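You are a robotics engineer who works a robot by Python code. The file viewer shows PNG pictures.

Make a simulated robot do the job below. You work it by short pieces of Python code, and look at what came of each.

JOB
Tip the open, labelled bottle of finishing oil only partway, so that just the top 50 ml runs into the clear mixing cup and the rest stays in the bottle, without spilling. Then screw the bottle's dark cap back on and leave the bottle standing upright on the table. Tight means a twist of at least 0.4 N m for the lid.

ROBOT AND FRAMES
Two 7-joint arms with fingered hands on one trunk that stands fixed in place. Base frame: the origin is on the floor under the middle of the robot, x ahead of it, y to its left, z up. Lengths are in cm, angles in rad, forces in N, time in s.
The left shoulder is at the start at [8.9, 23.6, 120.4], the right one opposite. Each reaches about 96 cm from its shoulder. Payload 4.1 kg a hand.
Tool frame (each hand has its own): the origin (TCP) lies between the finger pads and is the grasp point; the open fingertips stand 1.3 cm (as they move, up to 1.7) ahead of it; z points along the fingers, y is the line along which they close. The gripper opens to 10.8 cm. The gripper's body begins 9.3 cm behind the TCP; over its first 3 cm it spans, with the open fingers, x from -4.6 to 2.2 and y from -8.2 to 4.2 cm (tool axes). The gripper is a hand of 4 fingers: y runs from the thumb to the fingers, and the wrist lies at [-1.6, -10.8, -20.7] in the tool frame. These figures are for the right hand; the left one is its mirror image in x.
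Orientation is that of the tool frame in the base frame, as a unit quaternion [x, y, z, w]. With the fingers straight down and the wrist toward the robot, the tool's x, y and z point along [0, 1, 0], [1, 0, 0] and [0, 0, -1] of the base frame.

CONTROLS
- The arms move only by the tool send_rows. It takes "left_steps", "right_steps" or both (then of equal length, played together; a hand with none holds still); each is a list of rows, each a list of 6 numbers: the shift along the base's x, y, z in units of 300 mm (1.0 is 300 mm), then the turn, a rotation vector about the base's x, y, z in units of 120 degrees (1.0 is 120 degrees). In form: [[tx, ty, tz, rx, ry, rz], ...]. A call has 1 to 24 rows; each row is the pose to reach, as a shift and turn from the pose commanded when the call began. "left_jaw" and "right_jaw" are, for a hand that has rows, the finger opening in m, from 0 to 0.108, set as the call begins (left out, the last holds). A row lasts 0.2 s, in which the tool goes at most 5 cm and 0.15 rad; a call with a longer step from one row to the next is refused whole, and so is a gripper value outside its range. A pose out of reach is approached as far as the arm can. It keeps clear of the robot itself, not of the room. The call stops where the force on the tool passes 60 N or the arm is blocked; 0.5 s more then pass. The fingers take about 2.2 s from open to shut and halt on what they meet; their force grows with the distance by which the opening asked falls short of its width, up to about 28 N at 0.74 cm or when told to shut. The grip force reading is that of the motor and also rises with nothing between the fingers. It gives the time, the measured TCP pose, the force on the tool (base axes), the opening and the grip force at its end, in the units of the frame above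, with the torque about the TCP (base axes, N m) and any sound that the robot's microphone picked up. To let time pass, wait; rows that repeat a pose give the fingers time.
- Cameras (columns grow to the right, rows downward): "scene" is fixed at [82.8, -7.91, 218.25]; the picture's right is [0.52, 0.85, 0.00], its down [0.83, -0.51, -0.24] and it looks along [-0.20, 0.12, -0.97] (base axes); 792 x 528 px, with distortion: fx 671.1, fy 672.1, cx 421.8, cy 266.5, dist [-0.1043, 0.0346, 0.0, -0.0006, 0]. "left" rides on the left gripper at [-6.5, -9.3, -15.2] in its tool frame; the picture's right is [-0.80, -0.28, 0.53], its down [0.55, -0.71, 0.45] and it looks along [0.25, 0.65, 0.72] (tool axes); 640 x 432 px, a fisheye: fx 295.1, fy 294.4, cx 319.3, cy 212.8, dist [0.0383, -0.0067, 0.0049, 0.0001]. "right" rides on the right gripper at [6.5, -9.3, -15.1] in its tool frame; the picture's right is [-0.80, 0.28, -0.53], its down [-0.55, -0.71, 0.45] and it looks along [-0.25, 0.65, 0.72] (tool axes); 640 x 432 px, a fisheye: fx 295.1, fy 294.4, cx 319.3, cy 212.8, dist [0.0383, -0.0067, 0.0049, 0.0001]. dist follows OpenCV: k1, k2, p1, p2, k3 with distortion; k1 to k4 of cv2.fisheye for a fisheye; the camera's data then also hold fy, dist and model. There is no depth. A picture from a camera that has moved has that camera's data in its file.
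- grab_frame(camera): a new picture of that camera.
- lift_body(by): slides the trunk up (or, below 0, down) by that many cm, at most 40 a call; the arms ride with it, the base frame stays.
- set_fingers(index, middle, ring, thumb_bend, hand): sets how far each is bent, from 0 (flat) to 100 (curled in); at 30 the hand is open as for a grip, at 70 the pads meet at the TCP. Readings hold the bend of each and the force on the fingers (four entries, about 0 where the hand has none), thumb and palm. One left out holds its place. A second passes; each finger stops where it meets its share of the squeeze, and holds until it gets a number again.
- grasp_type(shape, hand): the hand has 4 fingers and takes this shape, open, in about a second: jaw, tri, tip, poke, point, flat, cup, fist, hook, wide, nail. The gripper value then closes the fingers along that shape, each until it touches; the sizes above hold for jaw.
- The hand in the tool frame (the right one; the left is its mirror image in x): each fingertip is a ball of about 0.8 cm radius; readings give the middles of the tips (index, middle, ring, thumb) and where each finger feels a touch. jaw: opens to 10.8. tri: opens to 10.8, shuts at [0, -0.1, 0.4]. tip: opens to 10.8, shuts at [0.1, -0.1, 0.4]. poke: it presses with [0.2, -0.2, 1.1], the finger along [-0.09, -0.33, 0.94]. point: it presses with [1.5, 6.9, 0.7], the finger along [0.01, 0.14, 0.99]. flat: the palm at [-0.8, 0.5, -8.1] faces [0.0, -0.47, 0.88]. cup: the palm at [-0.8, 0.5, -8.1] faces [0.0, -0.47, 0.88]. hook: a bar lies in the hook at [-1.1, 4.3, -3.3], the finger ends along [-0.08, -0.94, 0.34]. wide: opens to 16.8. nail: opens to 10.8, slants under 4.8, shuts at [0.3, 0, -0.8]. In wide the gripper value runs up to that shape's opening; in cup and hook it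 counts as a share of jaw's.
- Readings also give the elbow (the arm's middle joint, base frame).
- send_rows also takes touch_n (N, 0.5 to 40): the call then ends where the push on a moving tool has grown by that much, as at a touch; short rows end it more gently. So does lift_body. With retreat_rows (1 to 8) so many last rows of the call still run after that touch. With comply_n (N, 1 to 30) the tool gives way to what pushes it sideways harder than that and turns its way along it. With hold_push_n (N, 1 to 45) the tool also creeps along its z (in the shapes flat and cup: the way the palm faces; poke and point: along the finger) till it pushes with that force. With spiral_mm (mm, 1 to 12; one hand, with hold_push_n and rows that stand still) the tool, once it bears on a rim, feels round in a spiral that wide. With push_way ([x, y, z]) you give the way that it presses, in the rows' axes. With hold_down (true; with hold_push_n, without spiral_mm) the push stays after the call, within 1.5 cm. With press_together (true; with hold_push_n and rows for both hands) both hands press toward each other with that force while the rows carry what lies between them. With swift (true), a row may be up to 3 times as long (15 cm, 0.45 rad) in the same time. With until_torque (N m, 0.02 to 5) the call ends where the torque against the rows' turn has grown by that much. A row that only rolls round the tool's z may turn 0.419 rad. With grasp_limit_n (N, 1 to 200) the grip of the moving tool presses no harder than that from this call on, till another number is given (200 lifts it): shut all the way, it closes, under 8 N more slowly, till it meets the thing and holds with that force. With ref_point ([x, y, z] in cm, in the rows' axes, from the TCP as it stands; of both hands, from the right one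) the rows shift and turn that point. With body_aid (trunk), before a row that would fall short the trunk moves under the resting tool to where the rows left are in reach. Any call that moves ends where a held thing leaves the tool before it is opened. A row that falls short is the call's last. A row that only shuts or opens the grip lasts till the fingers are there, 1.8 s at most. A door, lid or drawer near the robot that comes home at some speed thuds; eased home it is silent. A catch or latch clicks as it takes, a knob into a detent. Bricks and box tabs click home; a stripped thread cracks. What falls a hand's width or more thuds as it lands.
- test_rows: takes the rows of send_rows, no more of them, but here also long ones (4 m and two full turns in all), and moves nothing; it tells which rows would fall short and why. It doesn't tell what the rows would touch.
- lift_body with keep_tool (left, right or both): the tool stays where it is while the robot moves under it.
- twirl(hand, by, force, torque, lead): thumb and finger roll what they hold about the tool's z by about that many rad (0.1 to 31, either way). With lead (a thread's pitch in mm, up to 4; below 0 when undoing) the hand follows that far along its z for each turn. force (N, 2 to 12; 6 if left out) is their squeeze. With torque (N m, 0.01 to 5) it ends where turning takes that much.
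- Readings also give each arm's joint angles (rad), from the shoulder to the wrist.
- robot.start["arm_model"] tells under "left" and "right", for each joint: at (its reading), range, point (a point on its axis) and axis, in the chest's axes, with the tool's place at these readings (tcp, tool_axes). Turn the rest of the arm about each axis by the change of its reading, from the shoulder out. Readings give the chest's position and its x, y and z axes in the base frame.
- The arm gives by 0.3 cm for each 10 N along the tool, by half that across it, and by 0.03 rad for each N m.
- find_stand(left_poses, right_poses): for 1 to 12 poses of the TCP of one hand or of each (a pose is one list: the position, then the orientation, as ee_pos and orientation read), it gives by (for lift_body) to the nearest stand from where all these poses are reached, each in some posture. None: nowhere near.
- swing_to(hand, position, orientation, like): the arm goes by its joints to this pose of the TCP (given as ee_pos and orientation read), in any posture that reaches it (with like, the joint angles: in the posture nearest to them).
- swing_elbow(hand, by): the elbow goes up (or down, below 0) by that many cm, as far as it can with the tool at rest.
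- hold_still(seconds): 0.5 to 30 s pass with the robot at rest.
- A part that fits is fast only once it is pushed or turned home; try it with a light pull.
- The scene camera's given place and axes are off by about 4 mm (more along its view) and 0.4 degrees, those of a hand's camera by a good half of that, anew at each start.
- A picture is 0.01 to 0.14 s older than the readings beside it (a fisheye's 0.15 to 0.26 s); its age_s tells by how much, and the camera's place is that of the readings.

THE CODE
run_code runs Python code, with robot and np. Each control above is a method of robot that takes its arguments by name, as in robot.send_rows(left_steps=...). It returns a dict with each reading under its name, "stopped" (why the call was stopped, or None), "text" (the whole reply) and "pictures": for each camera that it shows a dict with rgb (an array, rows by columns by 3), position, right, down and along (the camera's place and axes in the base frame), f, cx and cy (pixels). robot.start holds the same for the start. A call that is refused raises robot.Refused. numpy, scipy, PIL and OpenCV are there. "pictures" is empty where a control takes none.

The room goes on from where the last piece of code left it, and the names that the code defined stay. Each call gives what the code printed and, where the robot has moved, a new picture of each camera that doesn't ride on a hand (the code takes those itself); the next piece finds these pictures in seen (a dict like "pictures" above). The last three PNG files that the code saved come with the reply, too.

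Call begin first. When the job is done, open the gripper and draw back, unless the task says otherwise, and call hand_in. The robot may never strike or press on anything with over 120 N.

Request:
begin()

```text
The code runs in /workdir/runs/start0.
clock: 0.0
left_ee_pos: [61.63, 32.69, 119.61]
left_orientation: [0.706, 0.708, 0.0, 0.0]
left_wrist_force: [0.9, -0.4, 0.4]
left_ft_torque: [-0.02, 0.02, 0.02]
left_opening: 10.77
left_gripper_force: 0.0
left_shape: jaw
left_bend: [30.0, 30.0, 30.0, 30.0]
left_finger forces: [0.1, 0.1, 0.0, 0.1, 0.1, 0.0]
left_fingertips: [[-0.93, 6.06, 0.43], [1.03, 6.19, 0.36], [2.78, 6.27, 0.01], [0.79, -6.08, 0.22]]
left_joint angles: [1.056, 1.204, -0.4, 2.091, 1.239, -1.761, 0.927]
left_elbow: [31.75, 54.43, 119.91]
right_ee_pos: [52.79, -19.46, 118.95]
right_orientation: [0.707, 0.707, -0.001, 0.0]
right_wrist_force: [0.5, 0.5, -0.2]
right_ft_torque: [0.03, 0.0, -0.01]
right_opening: 10.78
right_gripper_force: 0.1
right_shape: jaw
right_bend: [30.0, 30.0, 30.0, 30.0]
right_finger forces: [0.1, 0.1, 0.0, 0.1, 0.1, 0.0]
right_fingertips: [[0.96, 6.09, 0.29], [-0.99, 6.15, 0.44], [-2.76, 6.15, -0.08], [-0.7, -6.16, 0.23]]
right_joint angles: [1.382, 1.178, -0.628, 2.037, -1.794, 1.784, -2.079]
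right_elbow: [35.13, -51.22, 127.16]
trunk travel left (down, up): [-70.0, 24.0]
chest position: [0.48, 0.05, 119.28]
chest axes: [[1.0, 0.0004, -0.0039], [-0.0004, 1.0, -0.0003], [0.0039, 0.0003, 1.0]]
at 0 s; pictures: scene
```

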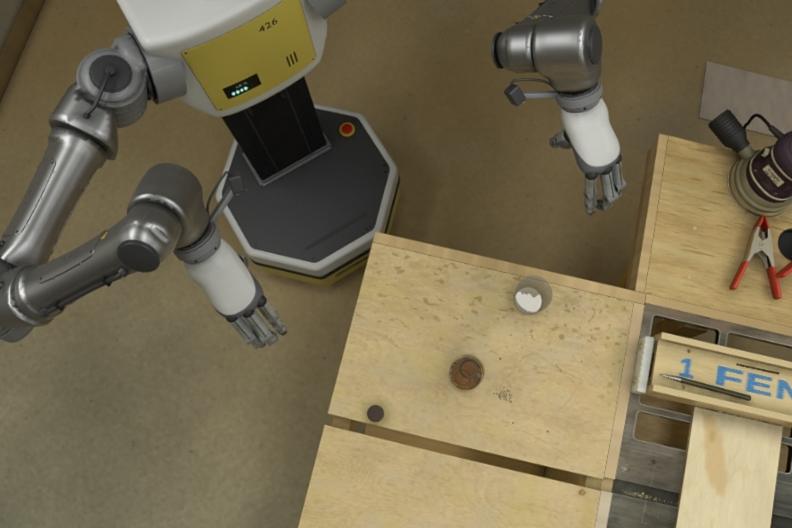

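```python
import numpy as np, cv2
from PIL import Image
print(robot.start.keys())
print(robot.start['arm_model'])
s=robot.start['pictures']['scene']
print({k:v for k,v in s.items() if k!='rgb'})
im=Image.fromarray(s['rgb']).crop((340,240,600,450)).resize((1300,1050),Image.LANCZOS); im.save('a.png')
for c in ['left','right']:
    r=robot.grab_frame(camera=c)
    p=r['pictures'][c]
    print({k:v for k,v in p.items() if k!='rgb'})
    Image.fromarray(p['rgb']).save(c+'.png')
```

```text
dict_keys(['stopped', 'text', 'clock', 'left_ee_pos', 'left_orientation', 'left_wrist_force', 'left_ft_torque', 'left_opening', 'left_gripper_force', 'left_shape', 'left_bend', 'left_finger forces', 'left_fingertips', 'left_joint angles', 'left_elbow', 'right_ee_pos', 'right_orientation', 'right_wrist_force', 'right_ft_torque', 'right_opening', 'right_gripper_force', 'right_shape', 'right_bend', 'right_finger forces', 'right_fingertips', 'right_joint angles', 'right_elbow', 'trunk travel left (down, up)', 'chest position', 'chest axes', 'pictures', 'arm_model'])
{'left': {'at': [1.0568, 1.20498, -0.4002, 2.09056, 1.23936, -1.76069, 0.92625], 'range': [[-1.15192, 2.96706], [-0.40143, 2.56563], [-2.56563, 2.56563], [0.03491, 2.51327], [-2.86234, 2.86234], [-2.00713, 2.00713], [-3.00197, 3.00197]], 'point': [[6.53, 16.53, 0.06], [8.42, 23.56, 1.13], [14.6, 33.22, 0.49], [31.28, 54.43, 0.76], [37.63, 47.78, 6.84], [49.75, 34.09, 21.41], [53.09, 34.1, 17.03]], 'axis': [[0.0012, -0.9552, -0.2958], [0.4884, -0.2576, 0.8337], [-0.5381, -0.8411, 0.0553], [0.4424, -0.3377, -0.8308], [-0.3555, 0.7845, -0.5081], [-0.6346, -0.6017, -0.485], [-0.6067, -0.0007, 0.7949]], 'slides': [False, False, False, False, False, False, False], 'tcp': [60.7, 32.49, 0.78], 'tool_axes': [[-0.0013, 1.0, -0.0001], [1.0, 0.0013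, 0.0062], [0.0062, 0.0, -1.0]]}, 'right': {'at': [1.38178, 1.17845, -0.62762, 2.03715, -1.79402, 1.78425, -2.07921], 'range': [[-1.15192, 2.96706], [-0.40143, 2.56563], [-2.56563, 2.56563], [0.03491, 2.51327], [-2.86234, 2.86234], [-2.00713, 2.00713], [-3.00197, 3.00197]], 'point': [[6.53, -16.6, 0.05], [8.66, -23.44, 1.74], [15.85, -32.3, 3.07], [34.52, -51.17, 7.95], [39.75, -43.52, 13.92], [40.81, -21.18, 20.73], [44.15, -21.18, 16.36]], 'axis': [[-0.0012, -0.9554, 0.2952], [-0.1842, -0.2899, -0.9391], [0.6265, -0.7709, 0.1151], [-0.5049, -0.2888, 0.8134], [0.2488, 0.8537, 0.4575], [-0.6943, 0.4866, -0.5303], [0.6073, 0.0007, -0.7944]], 'slides': [False, False, False, False, False, False, False], 'tcp': [51.78, -19.55, 0.11], 'tool_axes': [[-0.0007, 1.0, 0.0003], [1.0, 0.0007, 0.0069], [0.0069, 0.0004, -1.0]]}}
{'position': array([ 82.8 ,  -7.91, 218.25]), 'right': array([0.5222, 0.8528, 0.    ]), 'down': array([ 0.8286, -0.5073, -0.2367]), 'along': array([-0.2019,  0.1236, -0.9716]), 'f': 671.1, 'cx': 421.8, 'cy': 266.5, 'fy': 672.1, 'dist': array([-0.1043,  0.0346,  0.    , -0.0006,  0.    ]), 'model': 'radial', 'age_s': 0.054}
{'position': array([ 52.55,  26.  , 134.81]), 'right': array([-0.2833, -0.798 , -0.5319]), 'down': array([-0.7071,  0.5485, -0.4462]), 'along': array([ 0.6479,  0.2496, -0.7197]), 'f': 295.1, 'cx': 319.3, 'cy': 212.8, 'fy': 294.4, 'dist': array([ 0.0383, -0.0067,  0.0049,  0.0001]), 'model': 'fisheye', 'age_s': 0.208}
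{'position': array([ 43.37, -12.87, 134.04]), 'right': array([ 0.2844, -0.7978,  0.5316]), 'down': array([-0.7057, -0.5496, -0.4473]), 'along': array([ 0.6491, -0.2479, -0.7192]), 'f': 295.1, 'cx': 319.3, 'cy': 212.8, 'fy': 294.4, 'dist': array([ 0.0383, -0.0067,  0.0049,  0.0001]), 'model': 'fisheye', 'age_s': 0.228}
at 0 s; pictures: a.png, left.png, right.png
```

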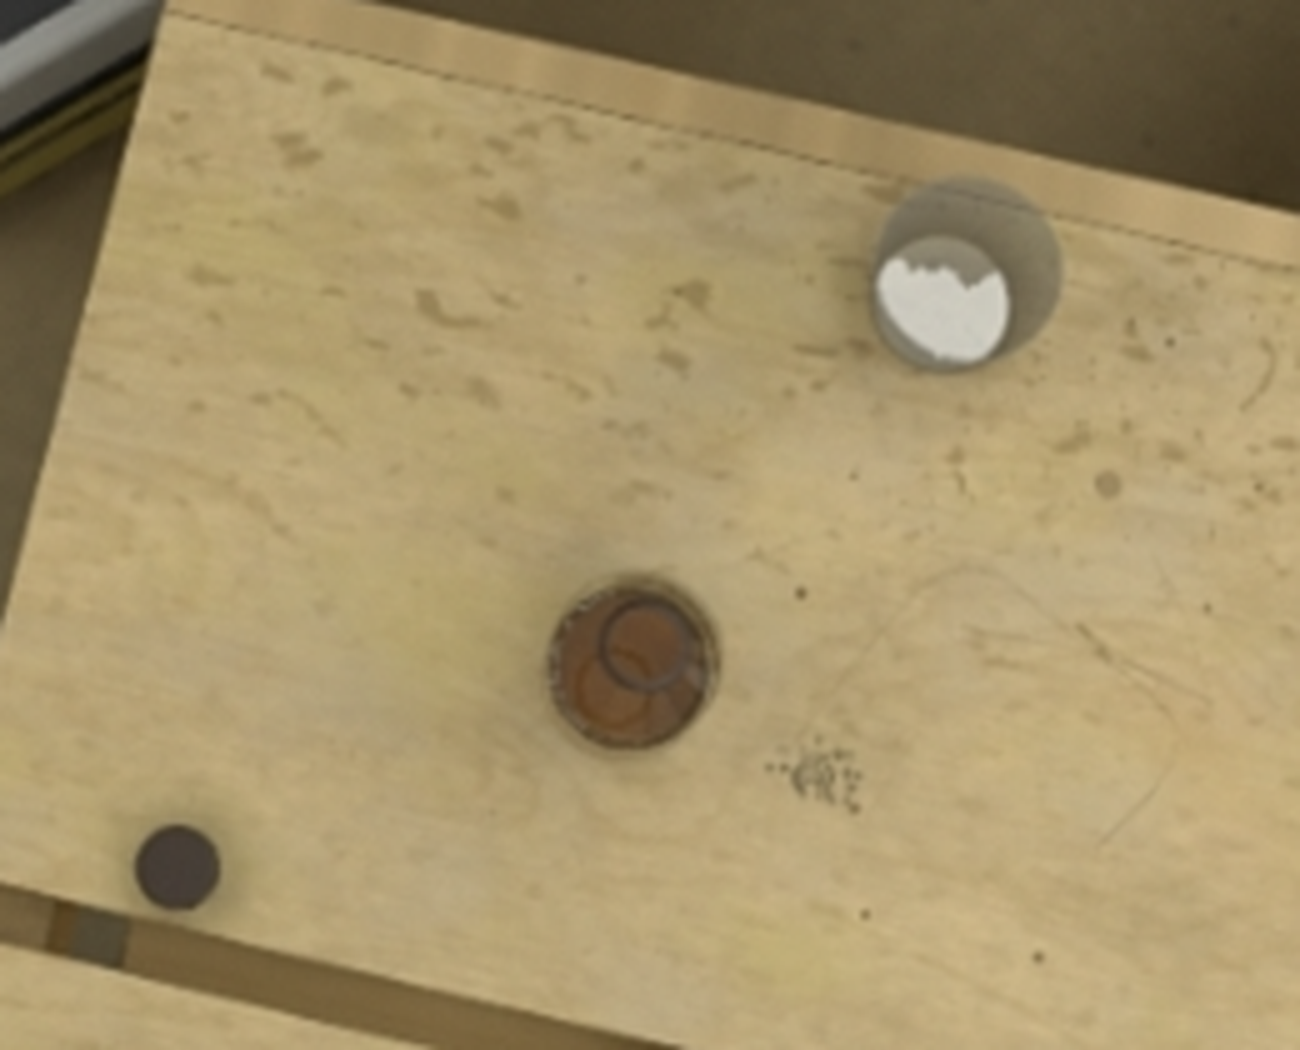

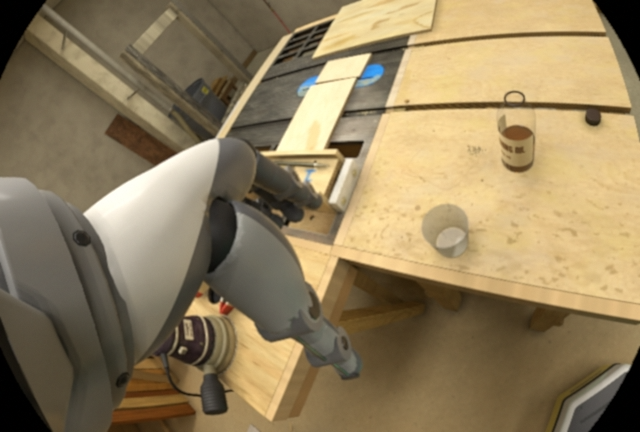

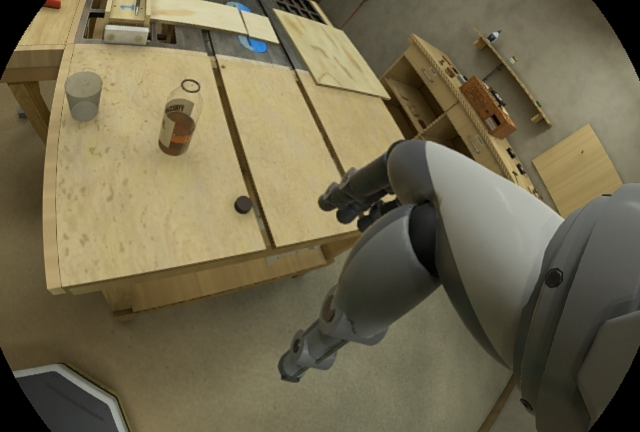

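```python
from scipy.spatial.transform import Rotation as Rot
from scipy.optimize import least_squares
from PIL import ImageDraw
def K(p): return np.array([[p['f'],0,p['cx']],[0,p['fy'],p['cy']],[0,0,1.]])
def Rc(p): return np.array([p['right'],p['down'],p['along']])
def ray(p,u,v):
    a=np.array([[[u,v]]],float)
    if p['model']=='fisheye': n=cv2.fisheye.undistortPoints(a,K(p),np.array(p['dist'],float))[0,0]
    else: n=cv2.undistortPoints(a,K(p),np.array(p['dist'],float))[0,0]
    d=Rc(p).T@np.array([n[0],n[1],1]); return d/np.linalg.norm(d)
def proj(p,X):
    X=np.atleast_2d(np.array(X,float)); c=(X-p['position'])@Rc(p).T
    if p['model']=='fisheye':
        r=np.hypot(c[:,0],c[:,1]); th=np.arctan2(r,c[:,2]); k=p['dist']
        td=th*(1+k[0]*th**2+k[1]*th**4+k[2]*th**6+k[3]*th**8); s=td/np.maximum(r,1e-9)
        return np.c_[p['f']*c[:,0]*s+p['cx'],p['fy']*c[:,1]*s+p['cy']]
    return cv2.projectPoints(c,np.zeros(3),np.zeros(3),K(p),np.array(p['dist'],float))[0][:,0]
def tri(obs):
    A=np.zeros((3,3));b=np.zeros(3)
    for p,u,v in obs:
        d=ray(p,u,v);M=np.eye(3)-np.outer(d,d);A+=M;b+=M@p['position']
    X=np.linalg.solve(A,b)
    return X,[np.round(proj(p,X)[0]-[u,v],1) for p,u,v in obs]
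def onz(p,u,v,z):
    d=ray(p,u,v);return p['position']+d*(z-p['position'][2])/d[2]
def crop(p,box,sc,name=None,grid=10,pts=None):
    im=Image.fromarray(p['rgb']).crop(box); im=im.resize((int(im.width*sc),int(im.height*sc)),Image.BICUBIC)
    d=ImageDraw.Draw(im)
    if grid:
        for x in range((box[0]//grid+1)*grid,box[2],grid):
            X=(x-box[0]+.5)*sc; d.line([X,0,X,8],fill='red'); d.text((X+2,8),str(x),fill='red')
        for y in range((box[1]//grid+1)*grid,box[3],grid):
            Y=(y-box[1]+.5)*sc; d.line([0,Y,8,Y],fill='red'); d.text((10,Y-5),str(y),fill='red')
    if pts is not None:
        for q in pts:
            X=(q[0]-box[0]+.5)*sc;Y=(q[1]-box[1]+.5)*sc; d.ellipse([X-1,Y-1,X+1,Y+1],fill=(0,255,0))
    if name: im.save(name)
    return im
def grab(c): return robot.grab_frame(camera=c)['pictures'][c]
S0=robot.start['pictures']['scene'];L0=grab('left');R0=grab('right')
crop(L0,(410,80,620,270),6,'left.png');crop(R0,(55,60,265,225),6,'right.png')
```

```text
at 0 s; pictures: left.png, right.png
```

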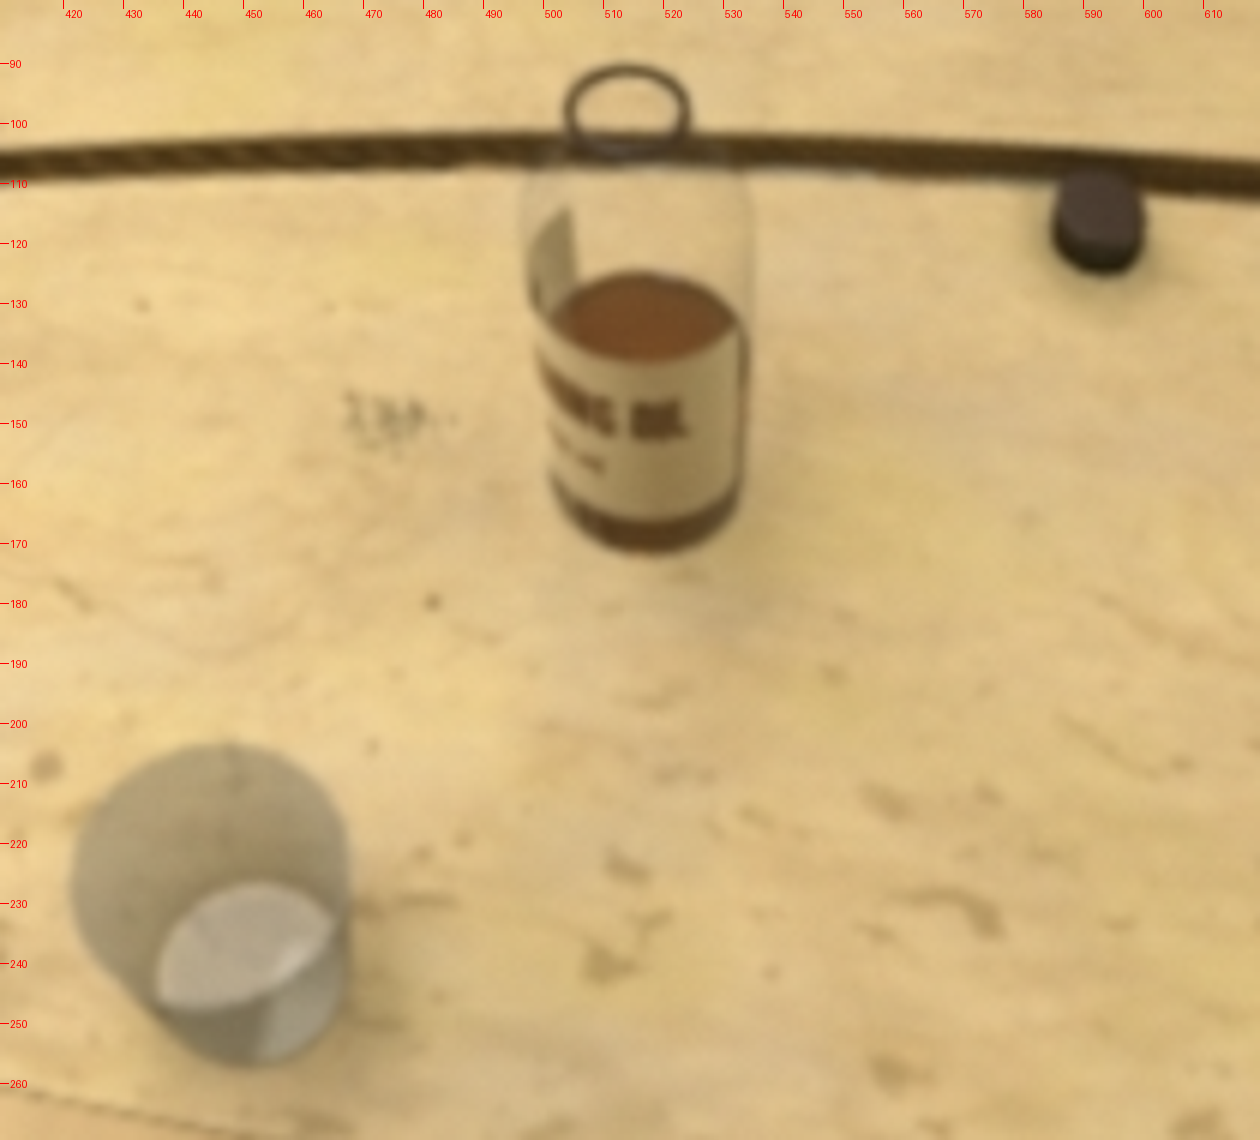

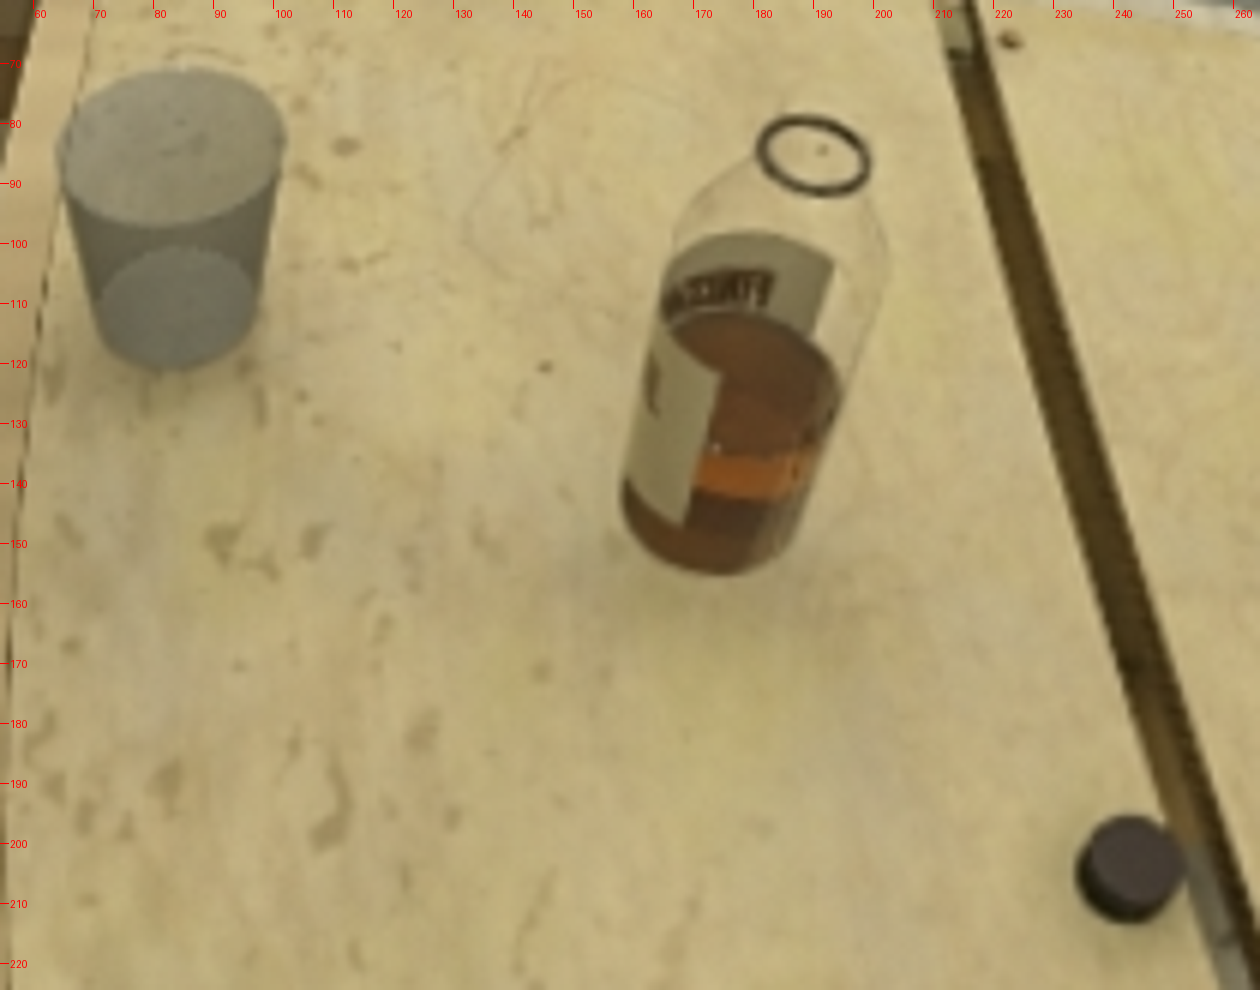

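```python
def sc(x,y): return (340+x/5-.5,240+y/5-.5)
def lc(x,y): return (410+x/6-.5,80+y/6-.5)
def rc(x,y): return (55+x/6-.5,60+y/6-.5)
def T3(s,l,r,name):
    o=[]
    if s:o.append((S0,*sc(*s)))
    if l:o.append((L0,*lc(*l)))
    if r:o.append((R0,*rc(*r)))
    X,e=tri(o);print(name,X.round(2),e);return X
T3((648,645),(627,110),(813,156),'mouth')
T3((178,867),(1098,208),(1135,860),'cap top')
T3((968,268),(210,876),(172,147),'cup rim')
T3((943,302),(250,970),(176,308),'cup bottom')
T3((801,593),(433,602),(545,367),'spot')
T3((1107,484),(46,767),(345,146),'spot2')
T3((630,672),(642,330),(750,382),'oil surface')
for n,q in [('corner',(375,233)),('corner2',(328,413)),('c3',(645,293))]:
    print(n,onz(S0,*q,80))
```

```text
mouth [ 78.22   4.07 103.03] [array([-1.5, -0. ]), array([-1.1,  1. ]), array([ 0.5, -0.9])]
cap top [ 75.47 -13.97  89.27] [array([-1. , -0.4]), array([-0.5,  1. ]), array([ 0.8, -1. ])]
cup rim [72.42 22.77 94.88] [array([-1. ,  0.2]), array([-0.7,  1. ]), array([ 0.5, -0.6])]
cup bottom [72.49 22.81 88.15] [array([-1. ,  0.4]), array([-0.4,  1.6]), array([ 0.8, -1.1])]
spot [79.1  11.86 88.09] [array([-0.9, -0.1]), array([-0.6,  0.9]), array([ 0.7, -0.7])]
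spot2 [81.88 24.38 88.18] [array([-0.8,  0. ]), array([-0.5,  1. ]), array([ 0.8, -0.6])]
oil surface [78.39  3.87 94.37] [array([-1.5,  0.1]), array([-0.4,  2.1]), array([ 1.1, -1.8])]
corner [42.5163149   4.96659179 80.        ]
corner2 [ 70.16807533 -22.45739298  80.        ]
c3 [83.78324035 47.11590751 80.        ]
at 0 s; pictures: none, as the robot has not moved
```

```python
for n,q in [('corner',(375,233)),('corner2',(328,413)),('c3',(645,293)),('bench',(659,134)),('bench2',(632,290)),('bench3',(790,165))]:
    print(n,onz(S0,*q,87.9).round(1))
ST={'r':robot.start}
def upd(r): ST['r']=r; return r
def pose(h):
    r=ST['r']; return np.array(r[h+'_ee_pos'],float),Rot.from_quat(r[h+'_orientation'])
def show(r=None,h=None):
    r=r or ST['r']
    print('t',r['clock'],'stopped',r['stopped'])
    for hh in ([h] if h else ['left','right']):
        print(hh,{k[len(hh)+1:]:(np.round(v,3).tolist() if not isinstance(v,(str,dict)) else v) for k,v in r.items() if k.startswith(hh+'_') and v is not None})
def rows_to(h,P,R=None,step=2.5,astep=0.1,n=None,ease=False):
    p0,R0_=pose(h); P=np.array(P,float); d=P-p0
    rv=(R*R0_.inv()).as_rotvec() if R is not None else np.zeros(3)
    if n is None: n=int(max(1,np.ceil(np.linalg.norm(d)/step),np.ceil(np.linalg.norm(rv)/astep)))
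    ts=np.arange(1,n+1)/n
    if ease: ts=(1-np.cos(np.pi*ts))/2
    return [list(np.r_[d*t/30,rv*t/(2*np.pi/3)]) for t in ts]
def move(h,P,R=None,step=2.5,astep=0.1,jaw=None,ease=False,**kw):
    for it in range(10):
        rows=rows_to(h,P,R,step,astep)
        last=len(rows)<=24
        if last and ease: rows=rows_to(h,P,R,n=min(24,max(3,int(np.ceil(len(rows)*1.57)))),ease=True) if len(rows)<=15 else rows
        a={h+'_steps':rows[:24]}
        if jaw is not None: a[h+'_jaw']=jaw
        r=upd(robot.send_rows(**a,**kw))
        if r['stopped'] or last: break
    p,Rm=pose(h)
    print(h,'at',p.round(2),'err',np.linalg.norm(p-P).round(2),'ang',None if R is None else round((R*Rm.inv()).magnitude(),3),'stop',r['stopped'],'F',r[h+'_wrist_force'])
    return r
def side(h,head,pitch=0):
    a=np.radians(head); z=np.array([np.cos(a),np.sin(a),0]); x=np.array([0,0,1. if h=='right' else -1.]); y=np.cross(z,x)
    R=Rot.from_matrix(np.c_[x,y,z])
    return Rot.from_rotvec(np.radians(pitch)*np.array([-np.sin(a),np.cos(a),0]))*R
def down(head):
    a=np.radians(head); y=np.array([np.cos(a),np.sin(a),0]); z=np.array([0,0,-1.]); return Rot.from_matrix(np.c_[np.cross(y,z),y,z])
def test(h,P,R,n=12):
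    r=robot.test_rows(**{h+'_steps':rows_to(h,P,R,n=n)}); print(r['text'])
test('right',[70,-7,100],side('right',52))
test('left',[58,32,100],side('left',-20))
test('left',[70,14,104],side('left',-52))
```

```text
corner [44.8  4.2 87.9]
corner2 [ 70.9 -21.6  87.9]
c3 [83.7 44.  87.9]
bench [57.4 67.1 87.9]
bench2 [81.8 42.1 87.9]
bench3 [77.9 87.9 87.9]
every row is in reach
right fingertips at the last pose, as now bent (base frame): [[74.8, -10.5, 101.0], [74.9, -10.6, 99.1], [74.7, -10.9, 97.3], [65.1, -3.1, 99.4]]
every row is in reach
left fingertips at the last pose, as now bent (base frame): [[60.3, 37.4, 101.0], [60.4, 37.5, 99.1], [60.0, 37.7, 97.3], [56.0, 26.0, 99.3]]
every row is in reach
left fingertips at the last pose, as now bent (base frame): [[74.9, 17.3, 105.0], [75.0, 17.3, 103.1], [74.8, 17.7, 101.3], [65.2, 9.9, 103.3]]
at 0 s; pictures: scene
```

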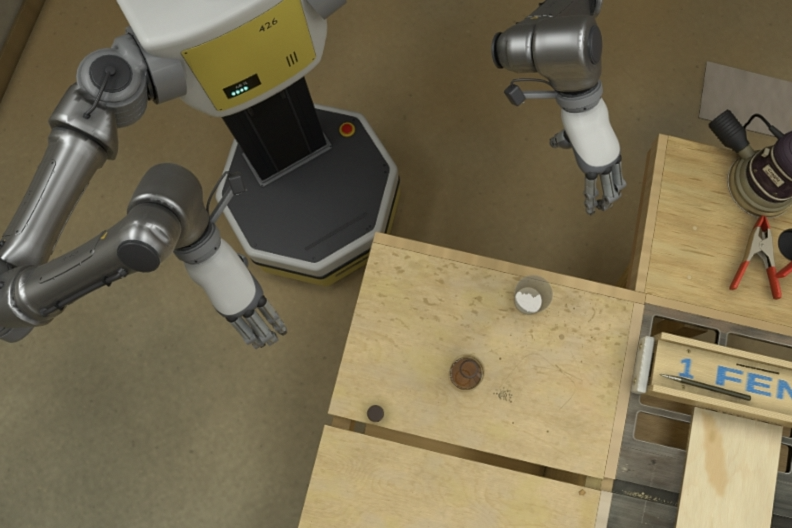

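```python
r=move('right',[67,-10.3,106],side('right',52),step=3,astep=0.12)
show(r,'right'); print(r['chest position'])
R1=grab('right'); crop(R1,(0,0,640,432),2,'right.png',grid=40)
```

```text
right at [ 66.68 -10.31 106.18] err 0.37 ang 0.005 stop None F [-0.3, -0.9, 0.1]
t 4.0 stopped None
right {'ee_pos': [66.68, -10.31, 106.18], 'orientation': [0.637, 0.31, 0.634, -0.311], 'wrist_force': [-0.3, -0.9, 0.1], 'ft_torque': [0.02, 0.02, -0.01], 'opening': 10.78, 'gripper_force': 0.1, 'shape': 'jaw', 'bend': [30.0, 30.0, 30.0, 30.0], 'finger forces': [0.0, 0.0, 0.0, 0.0, 0.1, 0.1], 'fingertips': [[0.96, 6.09, 0.29], [-0.99, 6.15, 0.44], [-2.76, 6.15, -0.08], [-0.7, -6.16, 0.23]], 'joint angles': [0.297, 0.309, -0.063, 2.086, -2.859, 0.747, -1.449], 'elbow': [21.99, -34.48, 85.51]}
[0.44, 0.07, 119.31]
at 4 s; pictures: scene, right.png
```

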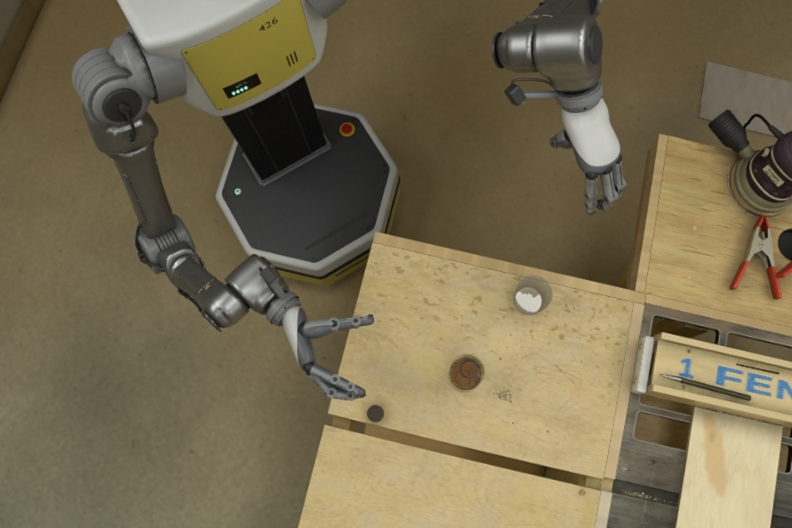

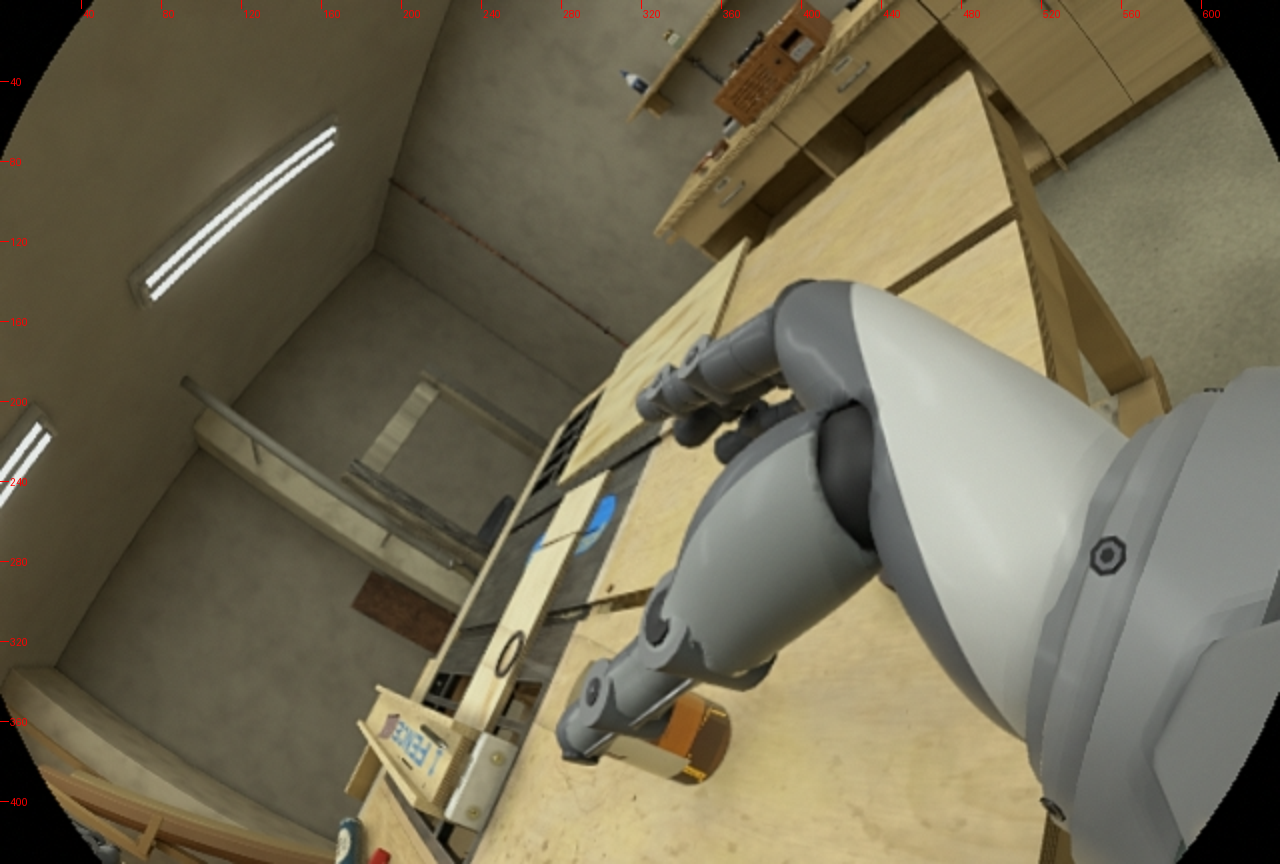

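```python
def view(p,target,half,N=900,name=None,up=(0,0,1),asp=1.0,lines=None,gain=1.0):
    target=np.array(target,float); a=target-p['position']; D=np.linalg.norm(a); a/=D
    rt=np.cross(a,up); rt/=np.linalg.norm(rt); dn=np.cross(a,rt)
    W=int(N*asp); s=2*half/N
    gx,gy=np.meshgrid((np.arange(W)-W/2)*s,(np.arange(N)-N/2)*s)
    X=target+gx[...,None]*rt+gy[...,None]*dn
    uv=proj(p,X.reshape(-1,3)).reshape(N,W,2).astype(np.float32)
    im=cv2.remap(p['rgb'],uv[...,0],uv[...,1],cv2.INTER_CUBIC)
    if gain!=1: im=np.clip(im*gain,0,255).astype(np.uint8)
    v=dict(rgb=im,position=p['position'],right=rt,down=dn,along=a,f=D/s,fy=D/s,cx=W/2,cy=N/2,dist=np.zeros(5),model='radial')
    I=Image.fromarray(im)
    if lines is not None:
        d=ImageDraw.Draw(I)
        for L in lines:
            for q in proj(v,L): d.ellipse([q[0]-1,q[1]-1,q[0]+1,q[1]+1],fill=(0,255,0))
    v['I']=I
    if name: I.save(name)
    return v
def circ(c,r,n=48,R=None):
    t=np.linspace(0,2*np.pi,n,endpoint=False); q=np.c_[r*np.cos(t),r*np.sin(t),0*t]
    if R is not None: q=R.apply(q)
    return np.array(c,float)+q
AM=robot.start['arm_model']
def fk(h,q,r=None,allp=False):
    r=r or ST['r']; m=AM[h]; C=np.array(r['chest axes']).T; c=np.array(r['chest position'])
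    R=np.eye(3);t=np.zeros(3);pts=[]
    for i in range(7):
        p=np.array(m['point'][i]);ax=np.array(m['axis'][i]);ax=ax/np.linalg.norm(ax)
        pts.append(C@(R@p+t)+c)
        Ri=Rot.from_rotvec(ax*(q[i]-m['at'][i])).as_matrix()
        t=R@(p-Ri@p)+t;R=R@Ri
    P=C@(R@np.array(m['tcp'])+t)+c; RR=Rot.from_matrix(C@R@np.array(m['tool_axes']).T)
    return (P,RR,np.array(pts)) if allp else (P,RR)
P,RR,pts=fk('right',ST['r']['right_joint angles'],allp=True);print(P,RR.as_quat(),pts.round(1))
r=move('left',[60,33,104],side('left',-15),step=3,astep=0.12)
show(r,'left')
L1=grab('left'); crop(L1,(0,0,640,432),2,'left.png',grid=40)
v=view(L1,[78.2,4,95],10,name='a.png')
```

```text
[ 66.36975401 -10.2959697  106.41800222] [ 0.63519624  0.31088499  0.63570756 -0.30943846] [[  7.  -16.5 119.3]
 [  7.6 -23.9 119.4]
 [ 11.  -27.2 109. ]
 [ 21.8 -34.6  85.4]
 [ 31.4 -32.3  90.4]
 [ 45.1 -20.  104.8]
 [ 50.4 -18.5 104.8]]
left at [ 60.    32.74 103.99] err 0.26 ang 0.003 stop None F [-0.8, -0.5, -0.7]
t 8.4 stopped None
left {'ee_pos': [60.0, 32.74, 103.99], 'orientation': [0.093, 0.702, -0.091, 0.701], 'wrist_force': [-0.8, -0.5, -0.7], 'ft_torque': [-0.03, 0.01, -0.01], 'opening': 10.76, 'gripper_force': 0.1, 'shape': 'jaw', 'bend': [30.0, 30.0, 30.0, 30.0], 'finger forces': [0.1, 0.1, 0.0, 0.0, 0.1, 0.0], 'fingertips': [[-0.93, 6.06, 0.43], [1.03, 6.19, 0.36], [2.78, 6.27, 0.01], [0.79, -6.08, 0.22]], 'joint angles': [0.021, 0.162, -0.134, 2.208, -0.705, -0.864, 2.262], 'elbow': [11.17, 29.69, 81.61]}
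at 8 s; pictures: scene, left.png, a.png
```

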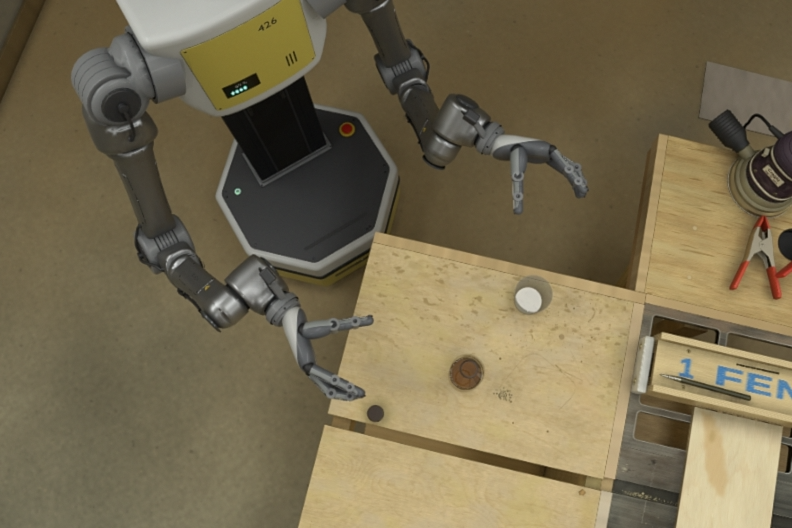

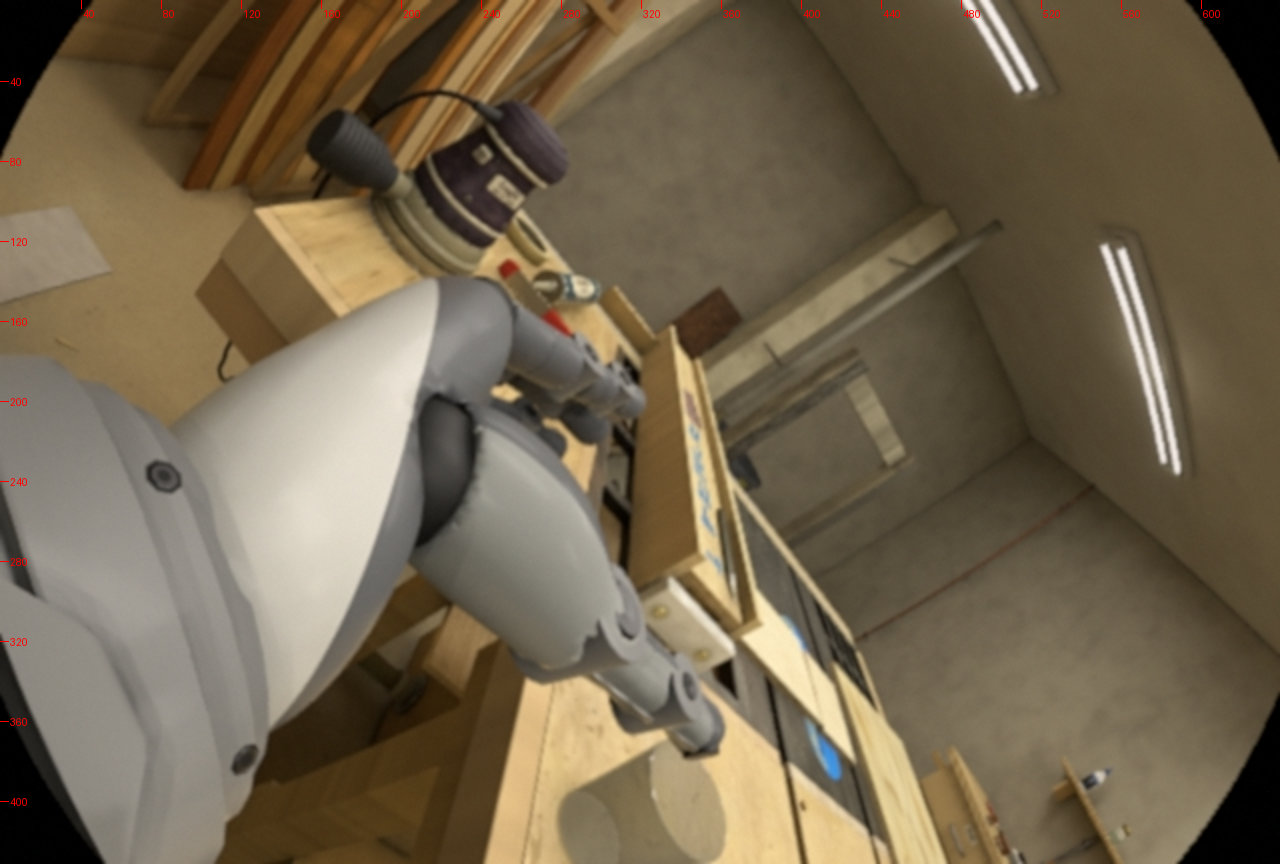

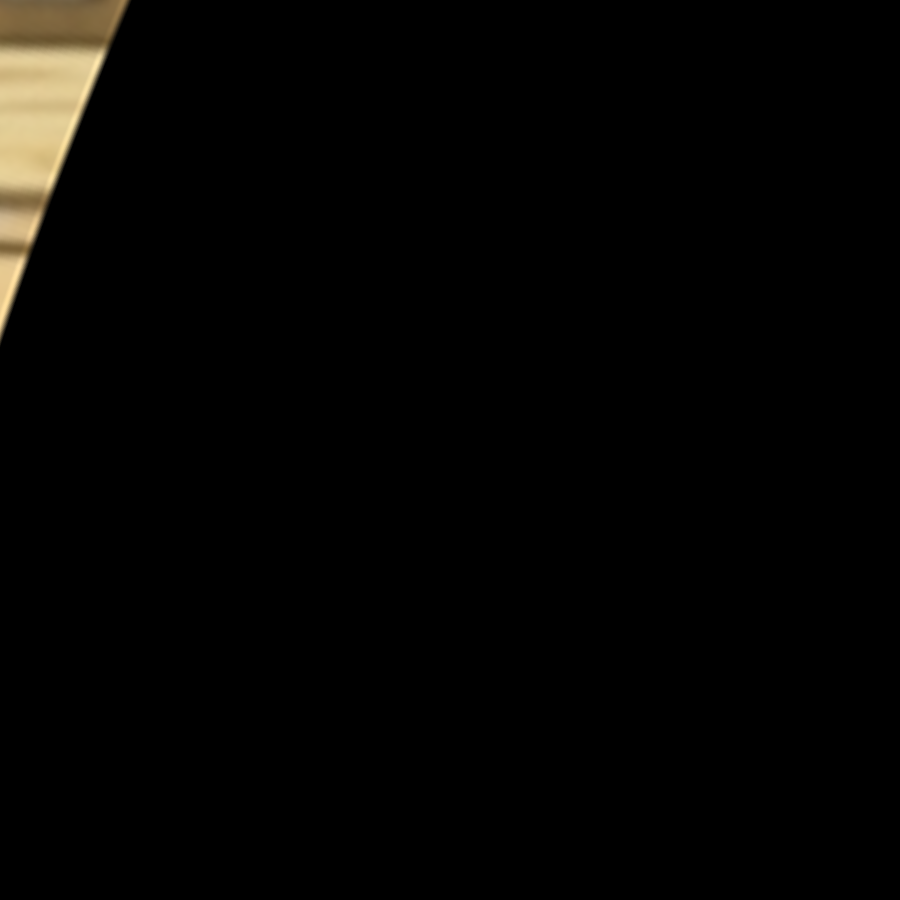

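```python
r=move('right',[70,-7,97],side('right',48),step=2,astep=0.1,jaw=0.0)
r=upd(robot.hold_still(seconds=1))
show(r,'right')
R2=grab('right'); crop(R2,(0,0,640,432),2,'right.png',grid=40)
v=view(R2,[78.2,4,95],10,name='a.png')
```

```text
right at [69.89 -6.96 96.9 ] err 0.15 ang 0.006 stop None F [0.0, 0.5, -0.5]
t 11.2 stopped None
right {'ee_pos': [69.97, -6.96, 96.93], 'orientation': [0.645, 0.29, 0.646, -0.286], 'wrist_force': [0.4, 0.5, 0.0], 'mean force': [-0.02, 0.12, -0.16], 'ft_torque': [-0.01, 0.02, 0.0], 'opening': 3.01, 'gripper_force': 0.1, 'shape': 'jaw', 'bend': [60.0, 61.0, 61.0, 57.0], 'finger forces': [0.0, 0.0, 0.0, 0.0, 0.0, 0.0], 'fingertips': [[0.8, 2.07, 0.42], [-1.01, 1.98, 0.32], [-2.72, 2.02, -0.04], [-0.18, -2.48, 0.28]], 'joint angles': [0.208, 0.017, -0.017, 1.822, -2.868, 0.454, -1.796], 'elbow': [17.98, -23.95, 82.53]}
at 11 s; pictures: scene, right.png, a.png
```

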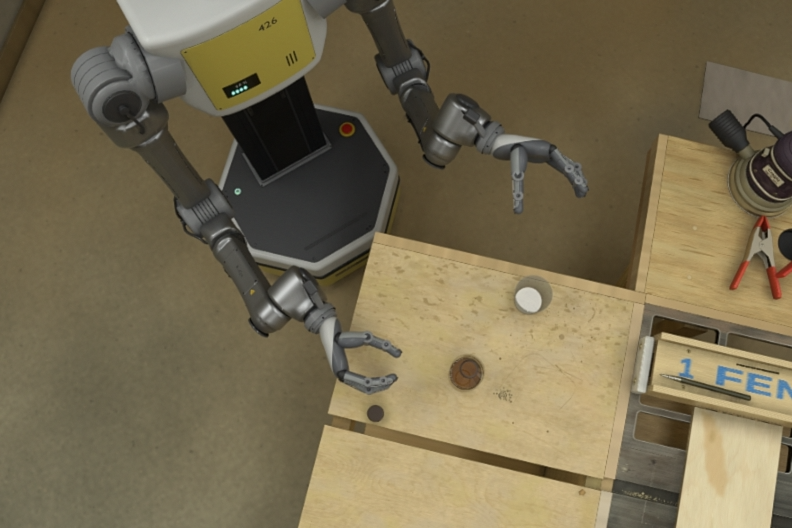

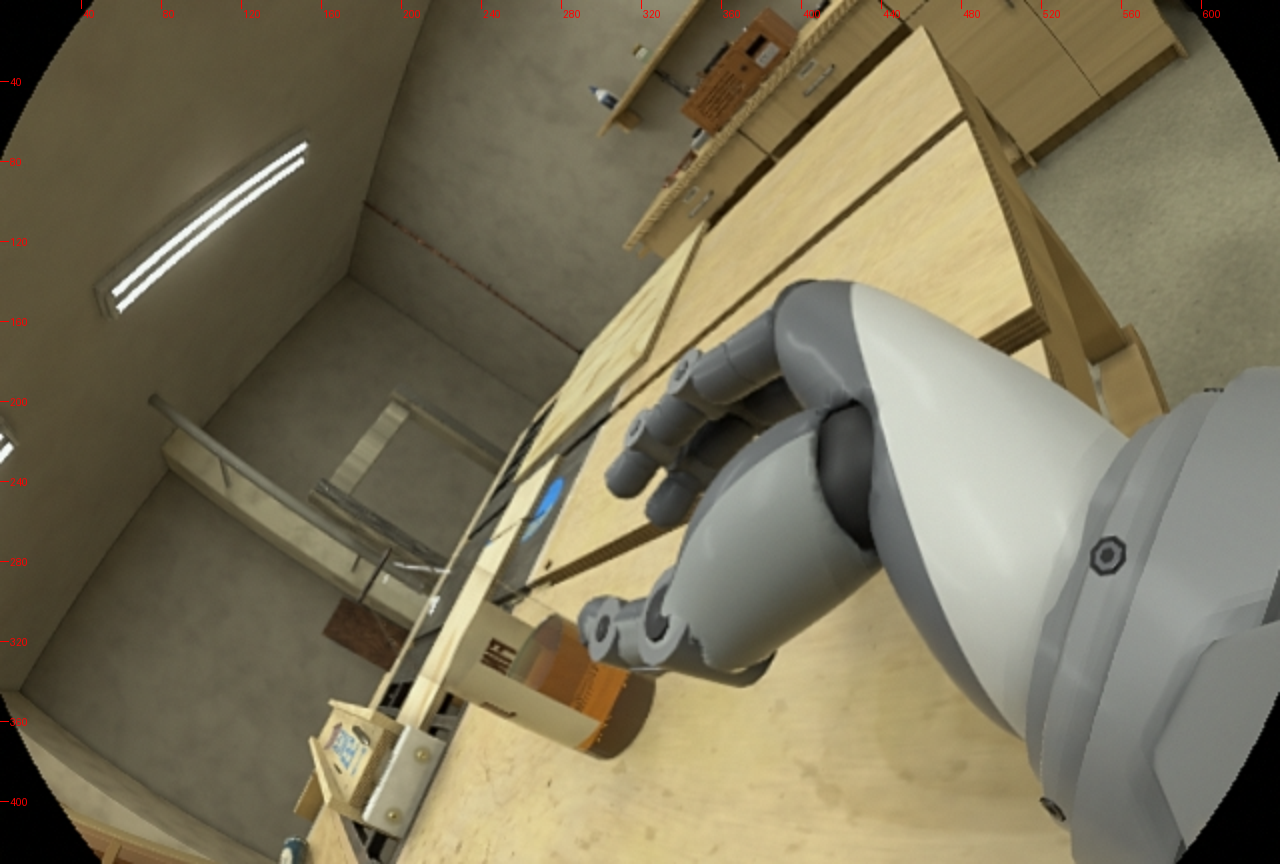

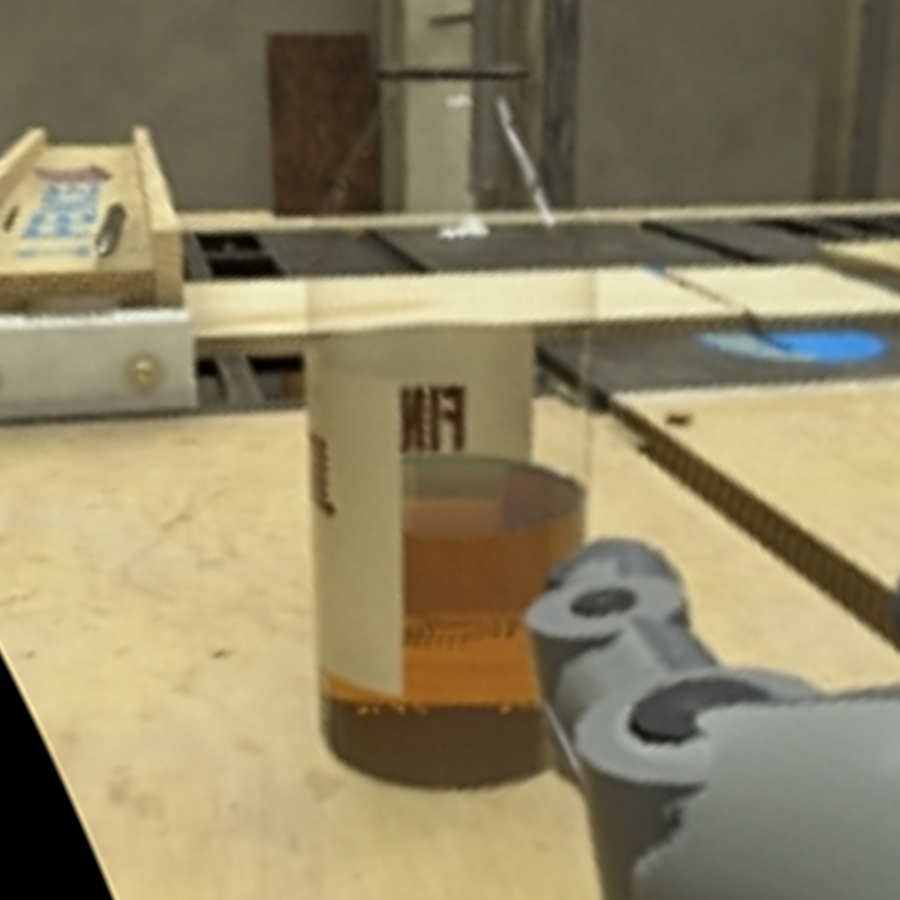

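```python
r=upd(robot.hold_still(seconds=1)); print(r['right_opening'])
R2=grab('right')
B=np.array([78.2,4.0])
v=view(R2,[78.2,4,95],10,N=1100,name='a.png')
v2=view(R2,[78.2,4,95],10,N=1100,name='b.png',lines=[circ([*B,87.9],3.0),circ([*B,94.3],2.95),circ([*B,103.0],1.6),circ([*B,99.5],3.05)])
print(R2['position'])
```

```text
0.01
[ 52.77 -12.   103.32]
at 13 s; pictures: scene, a.png, b.png
```

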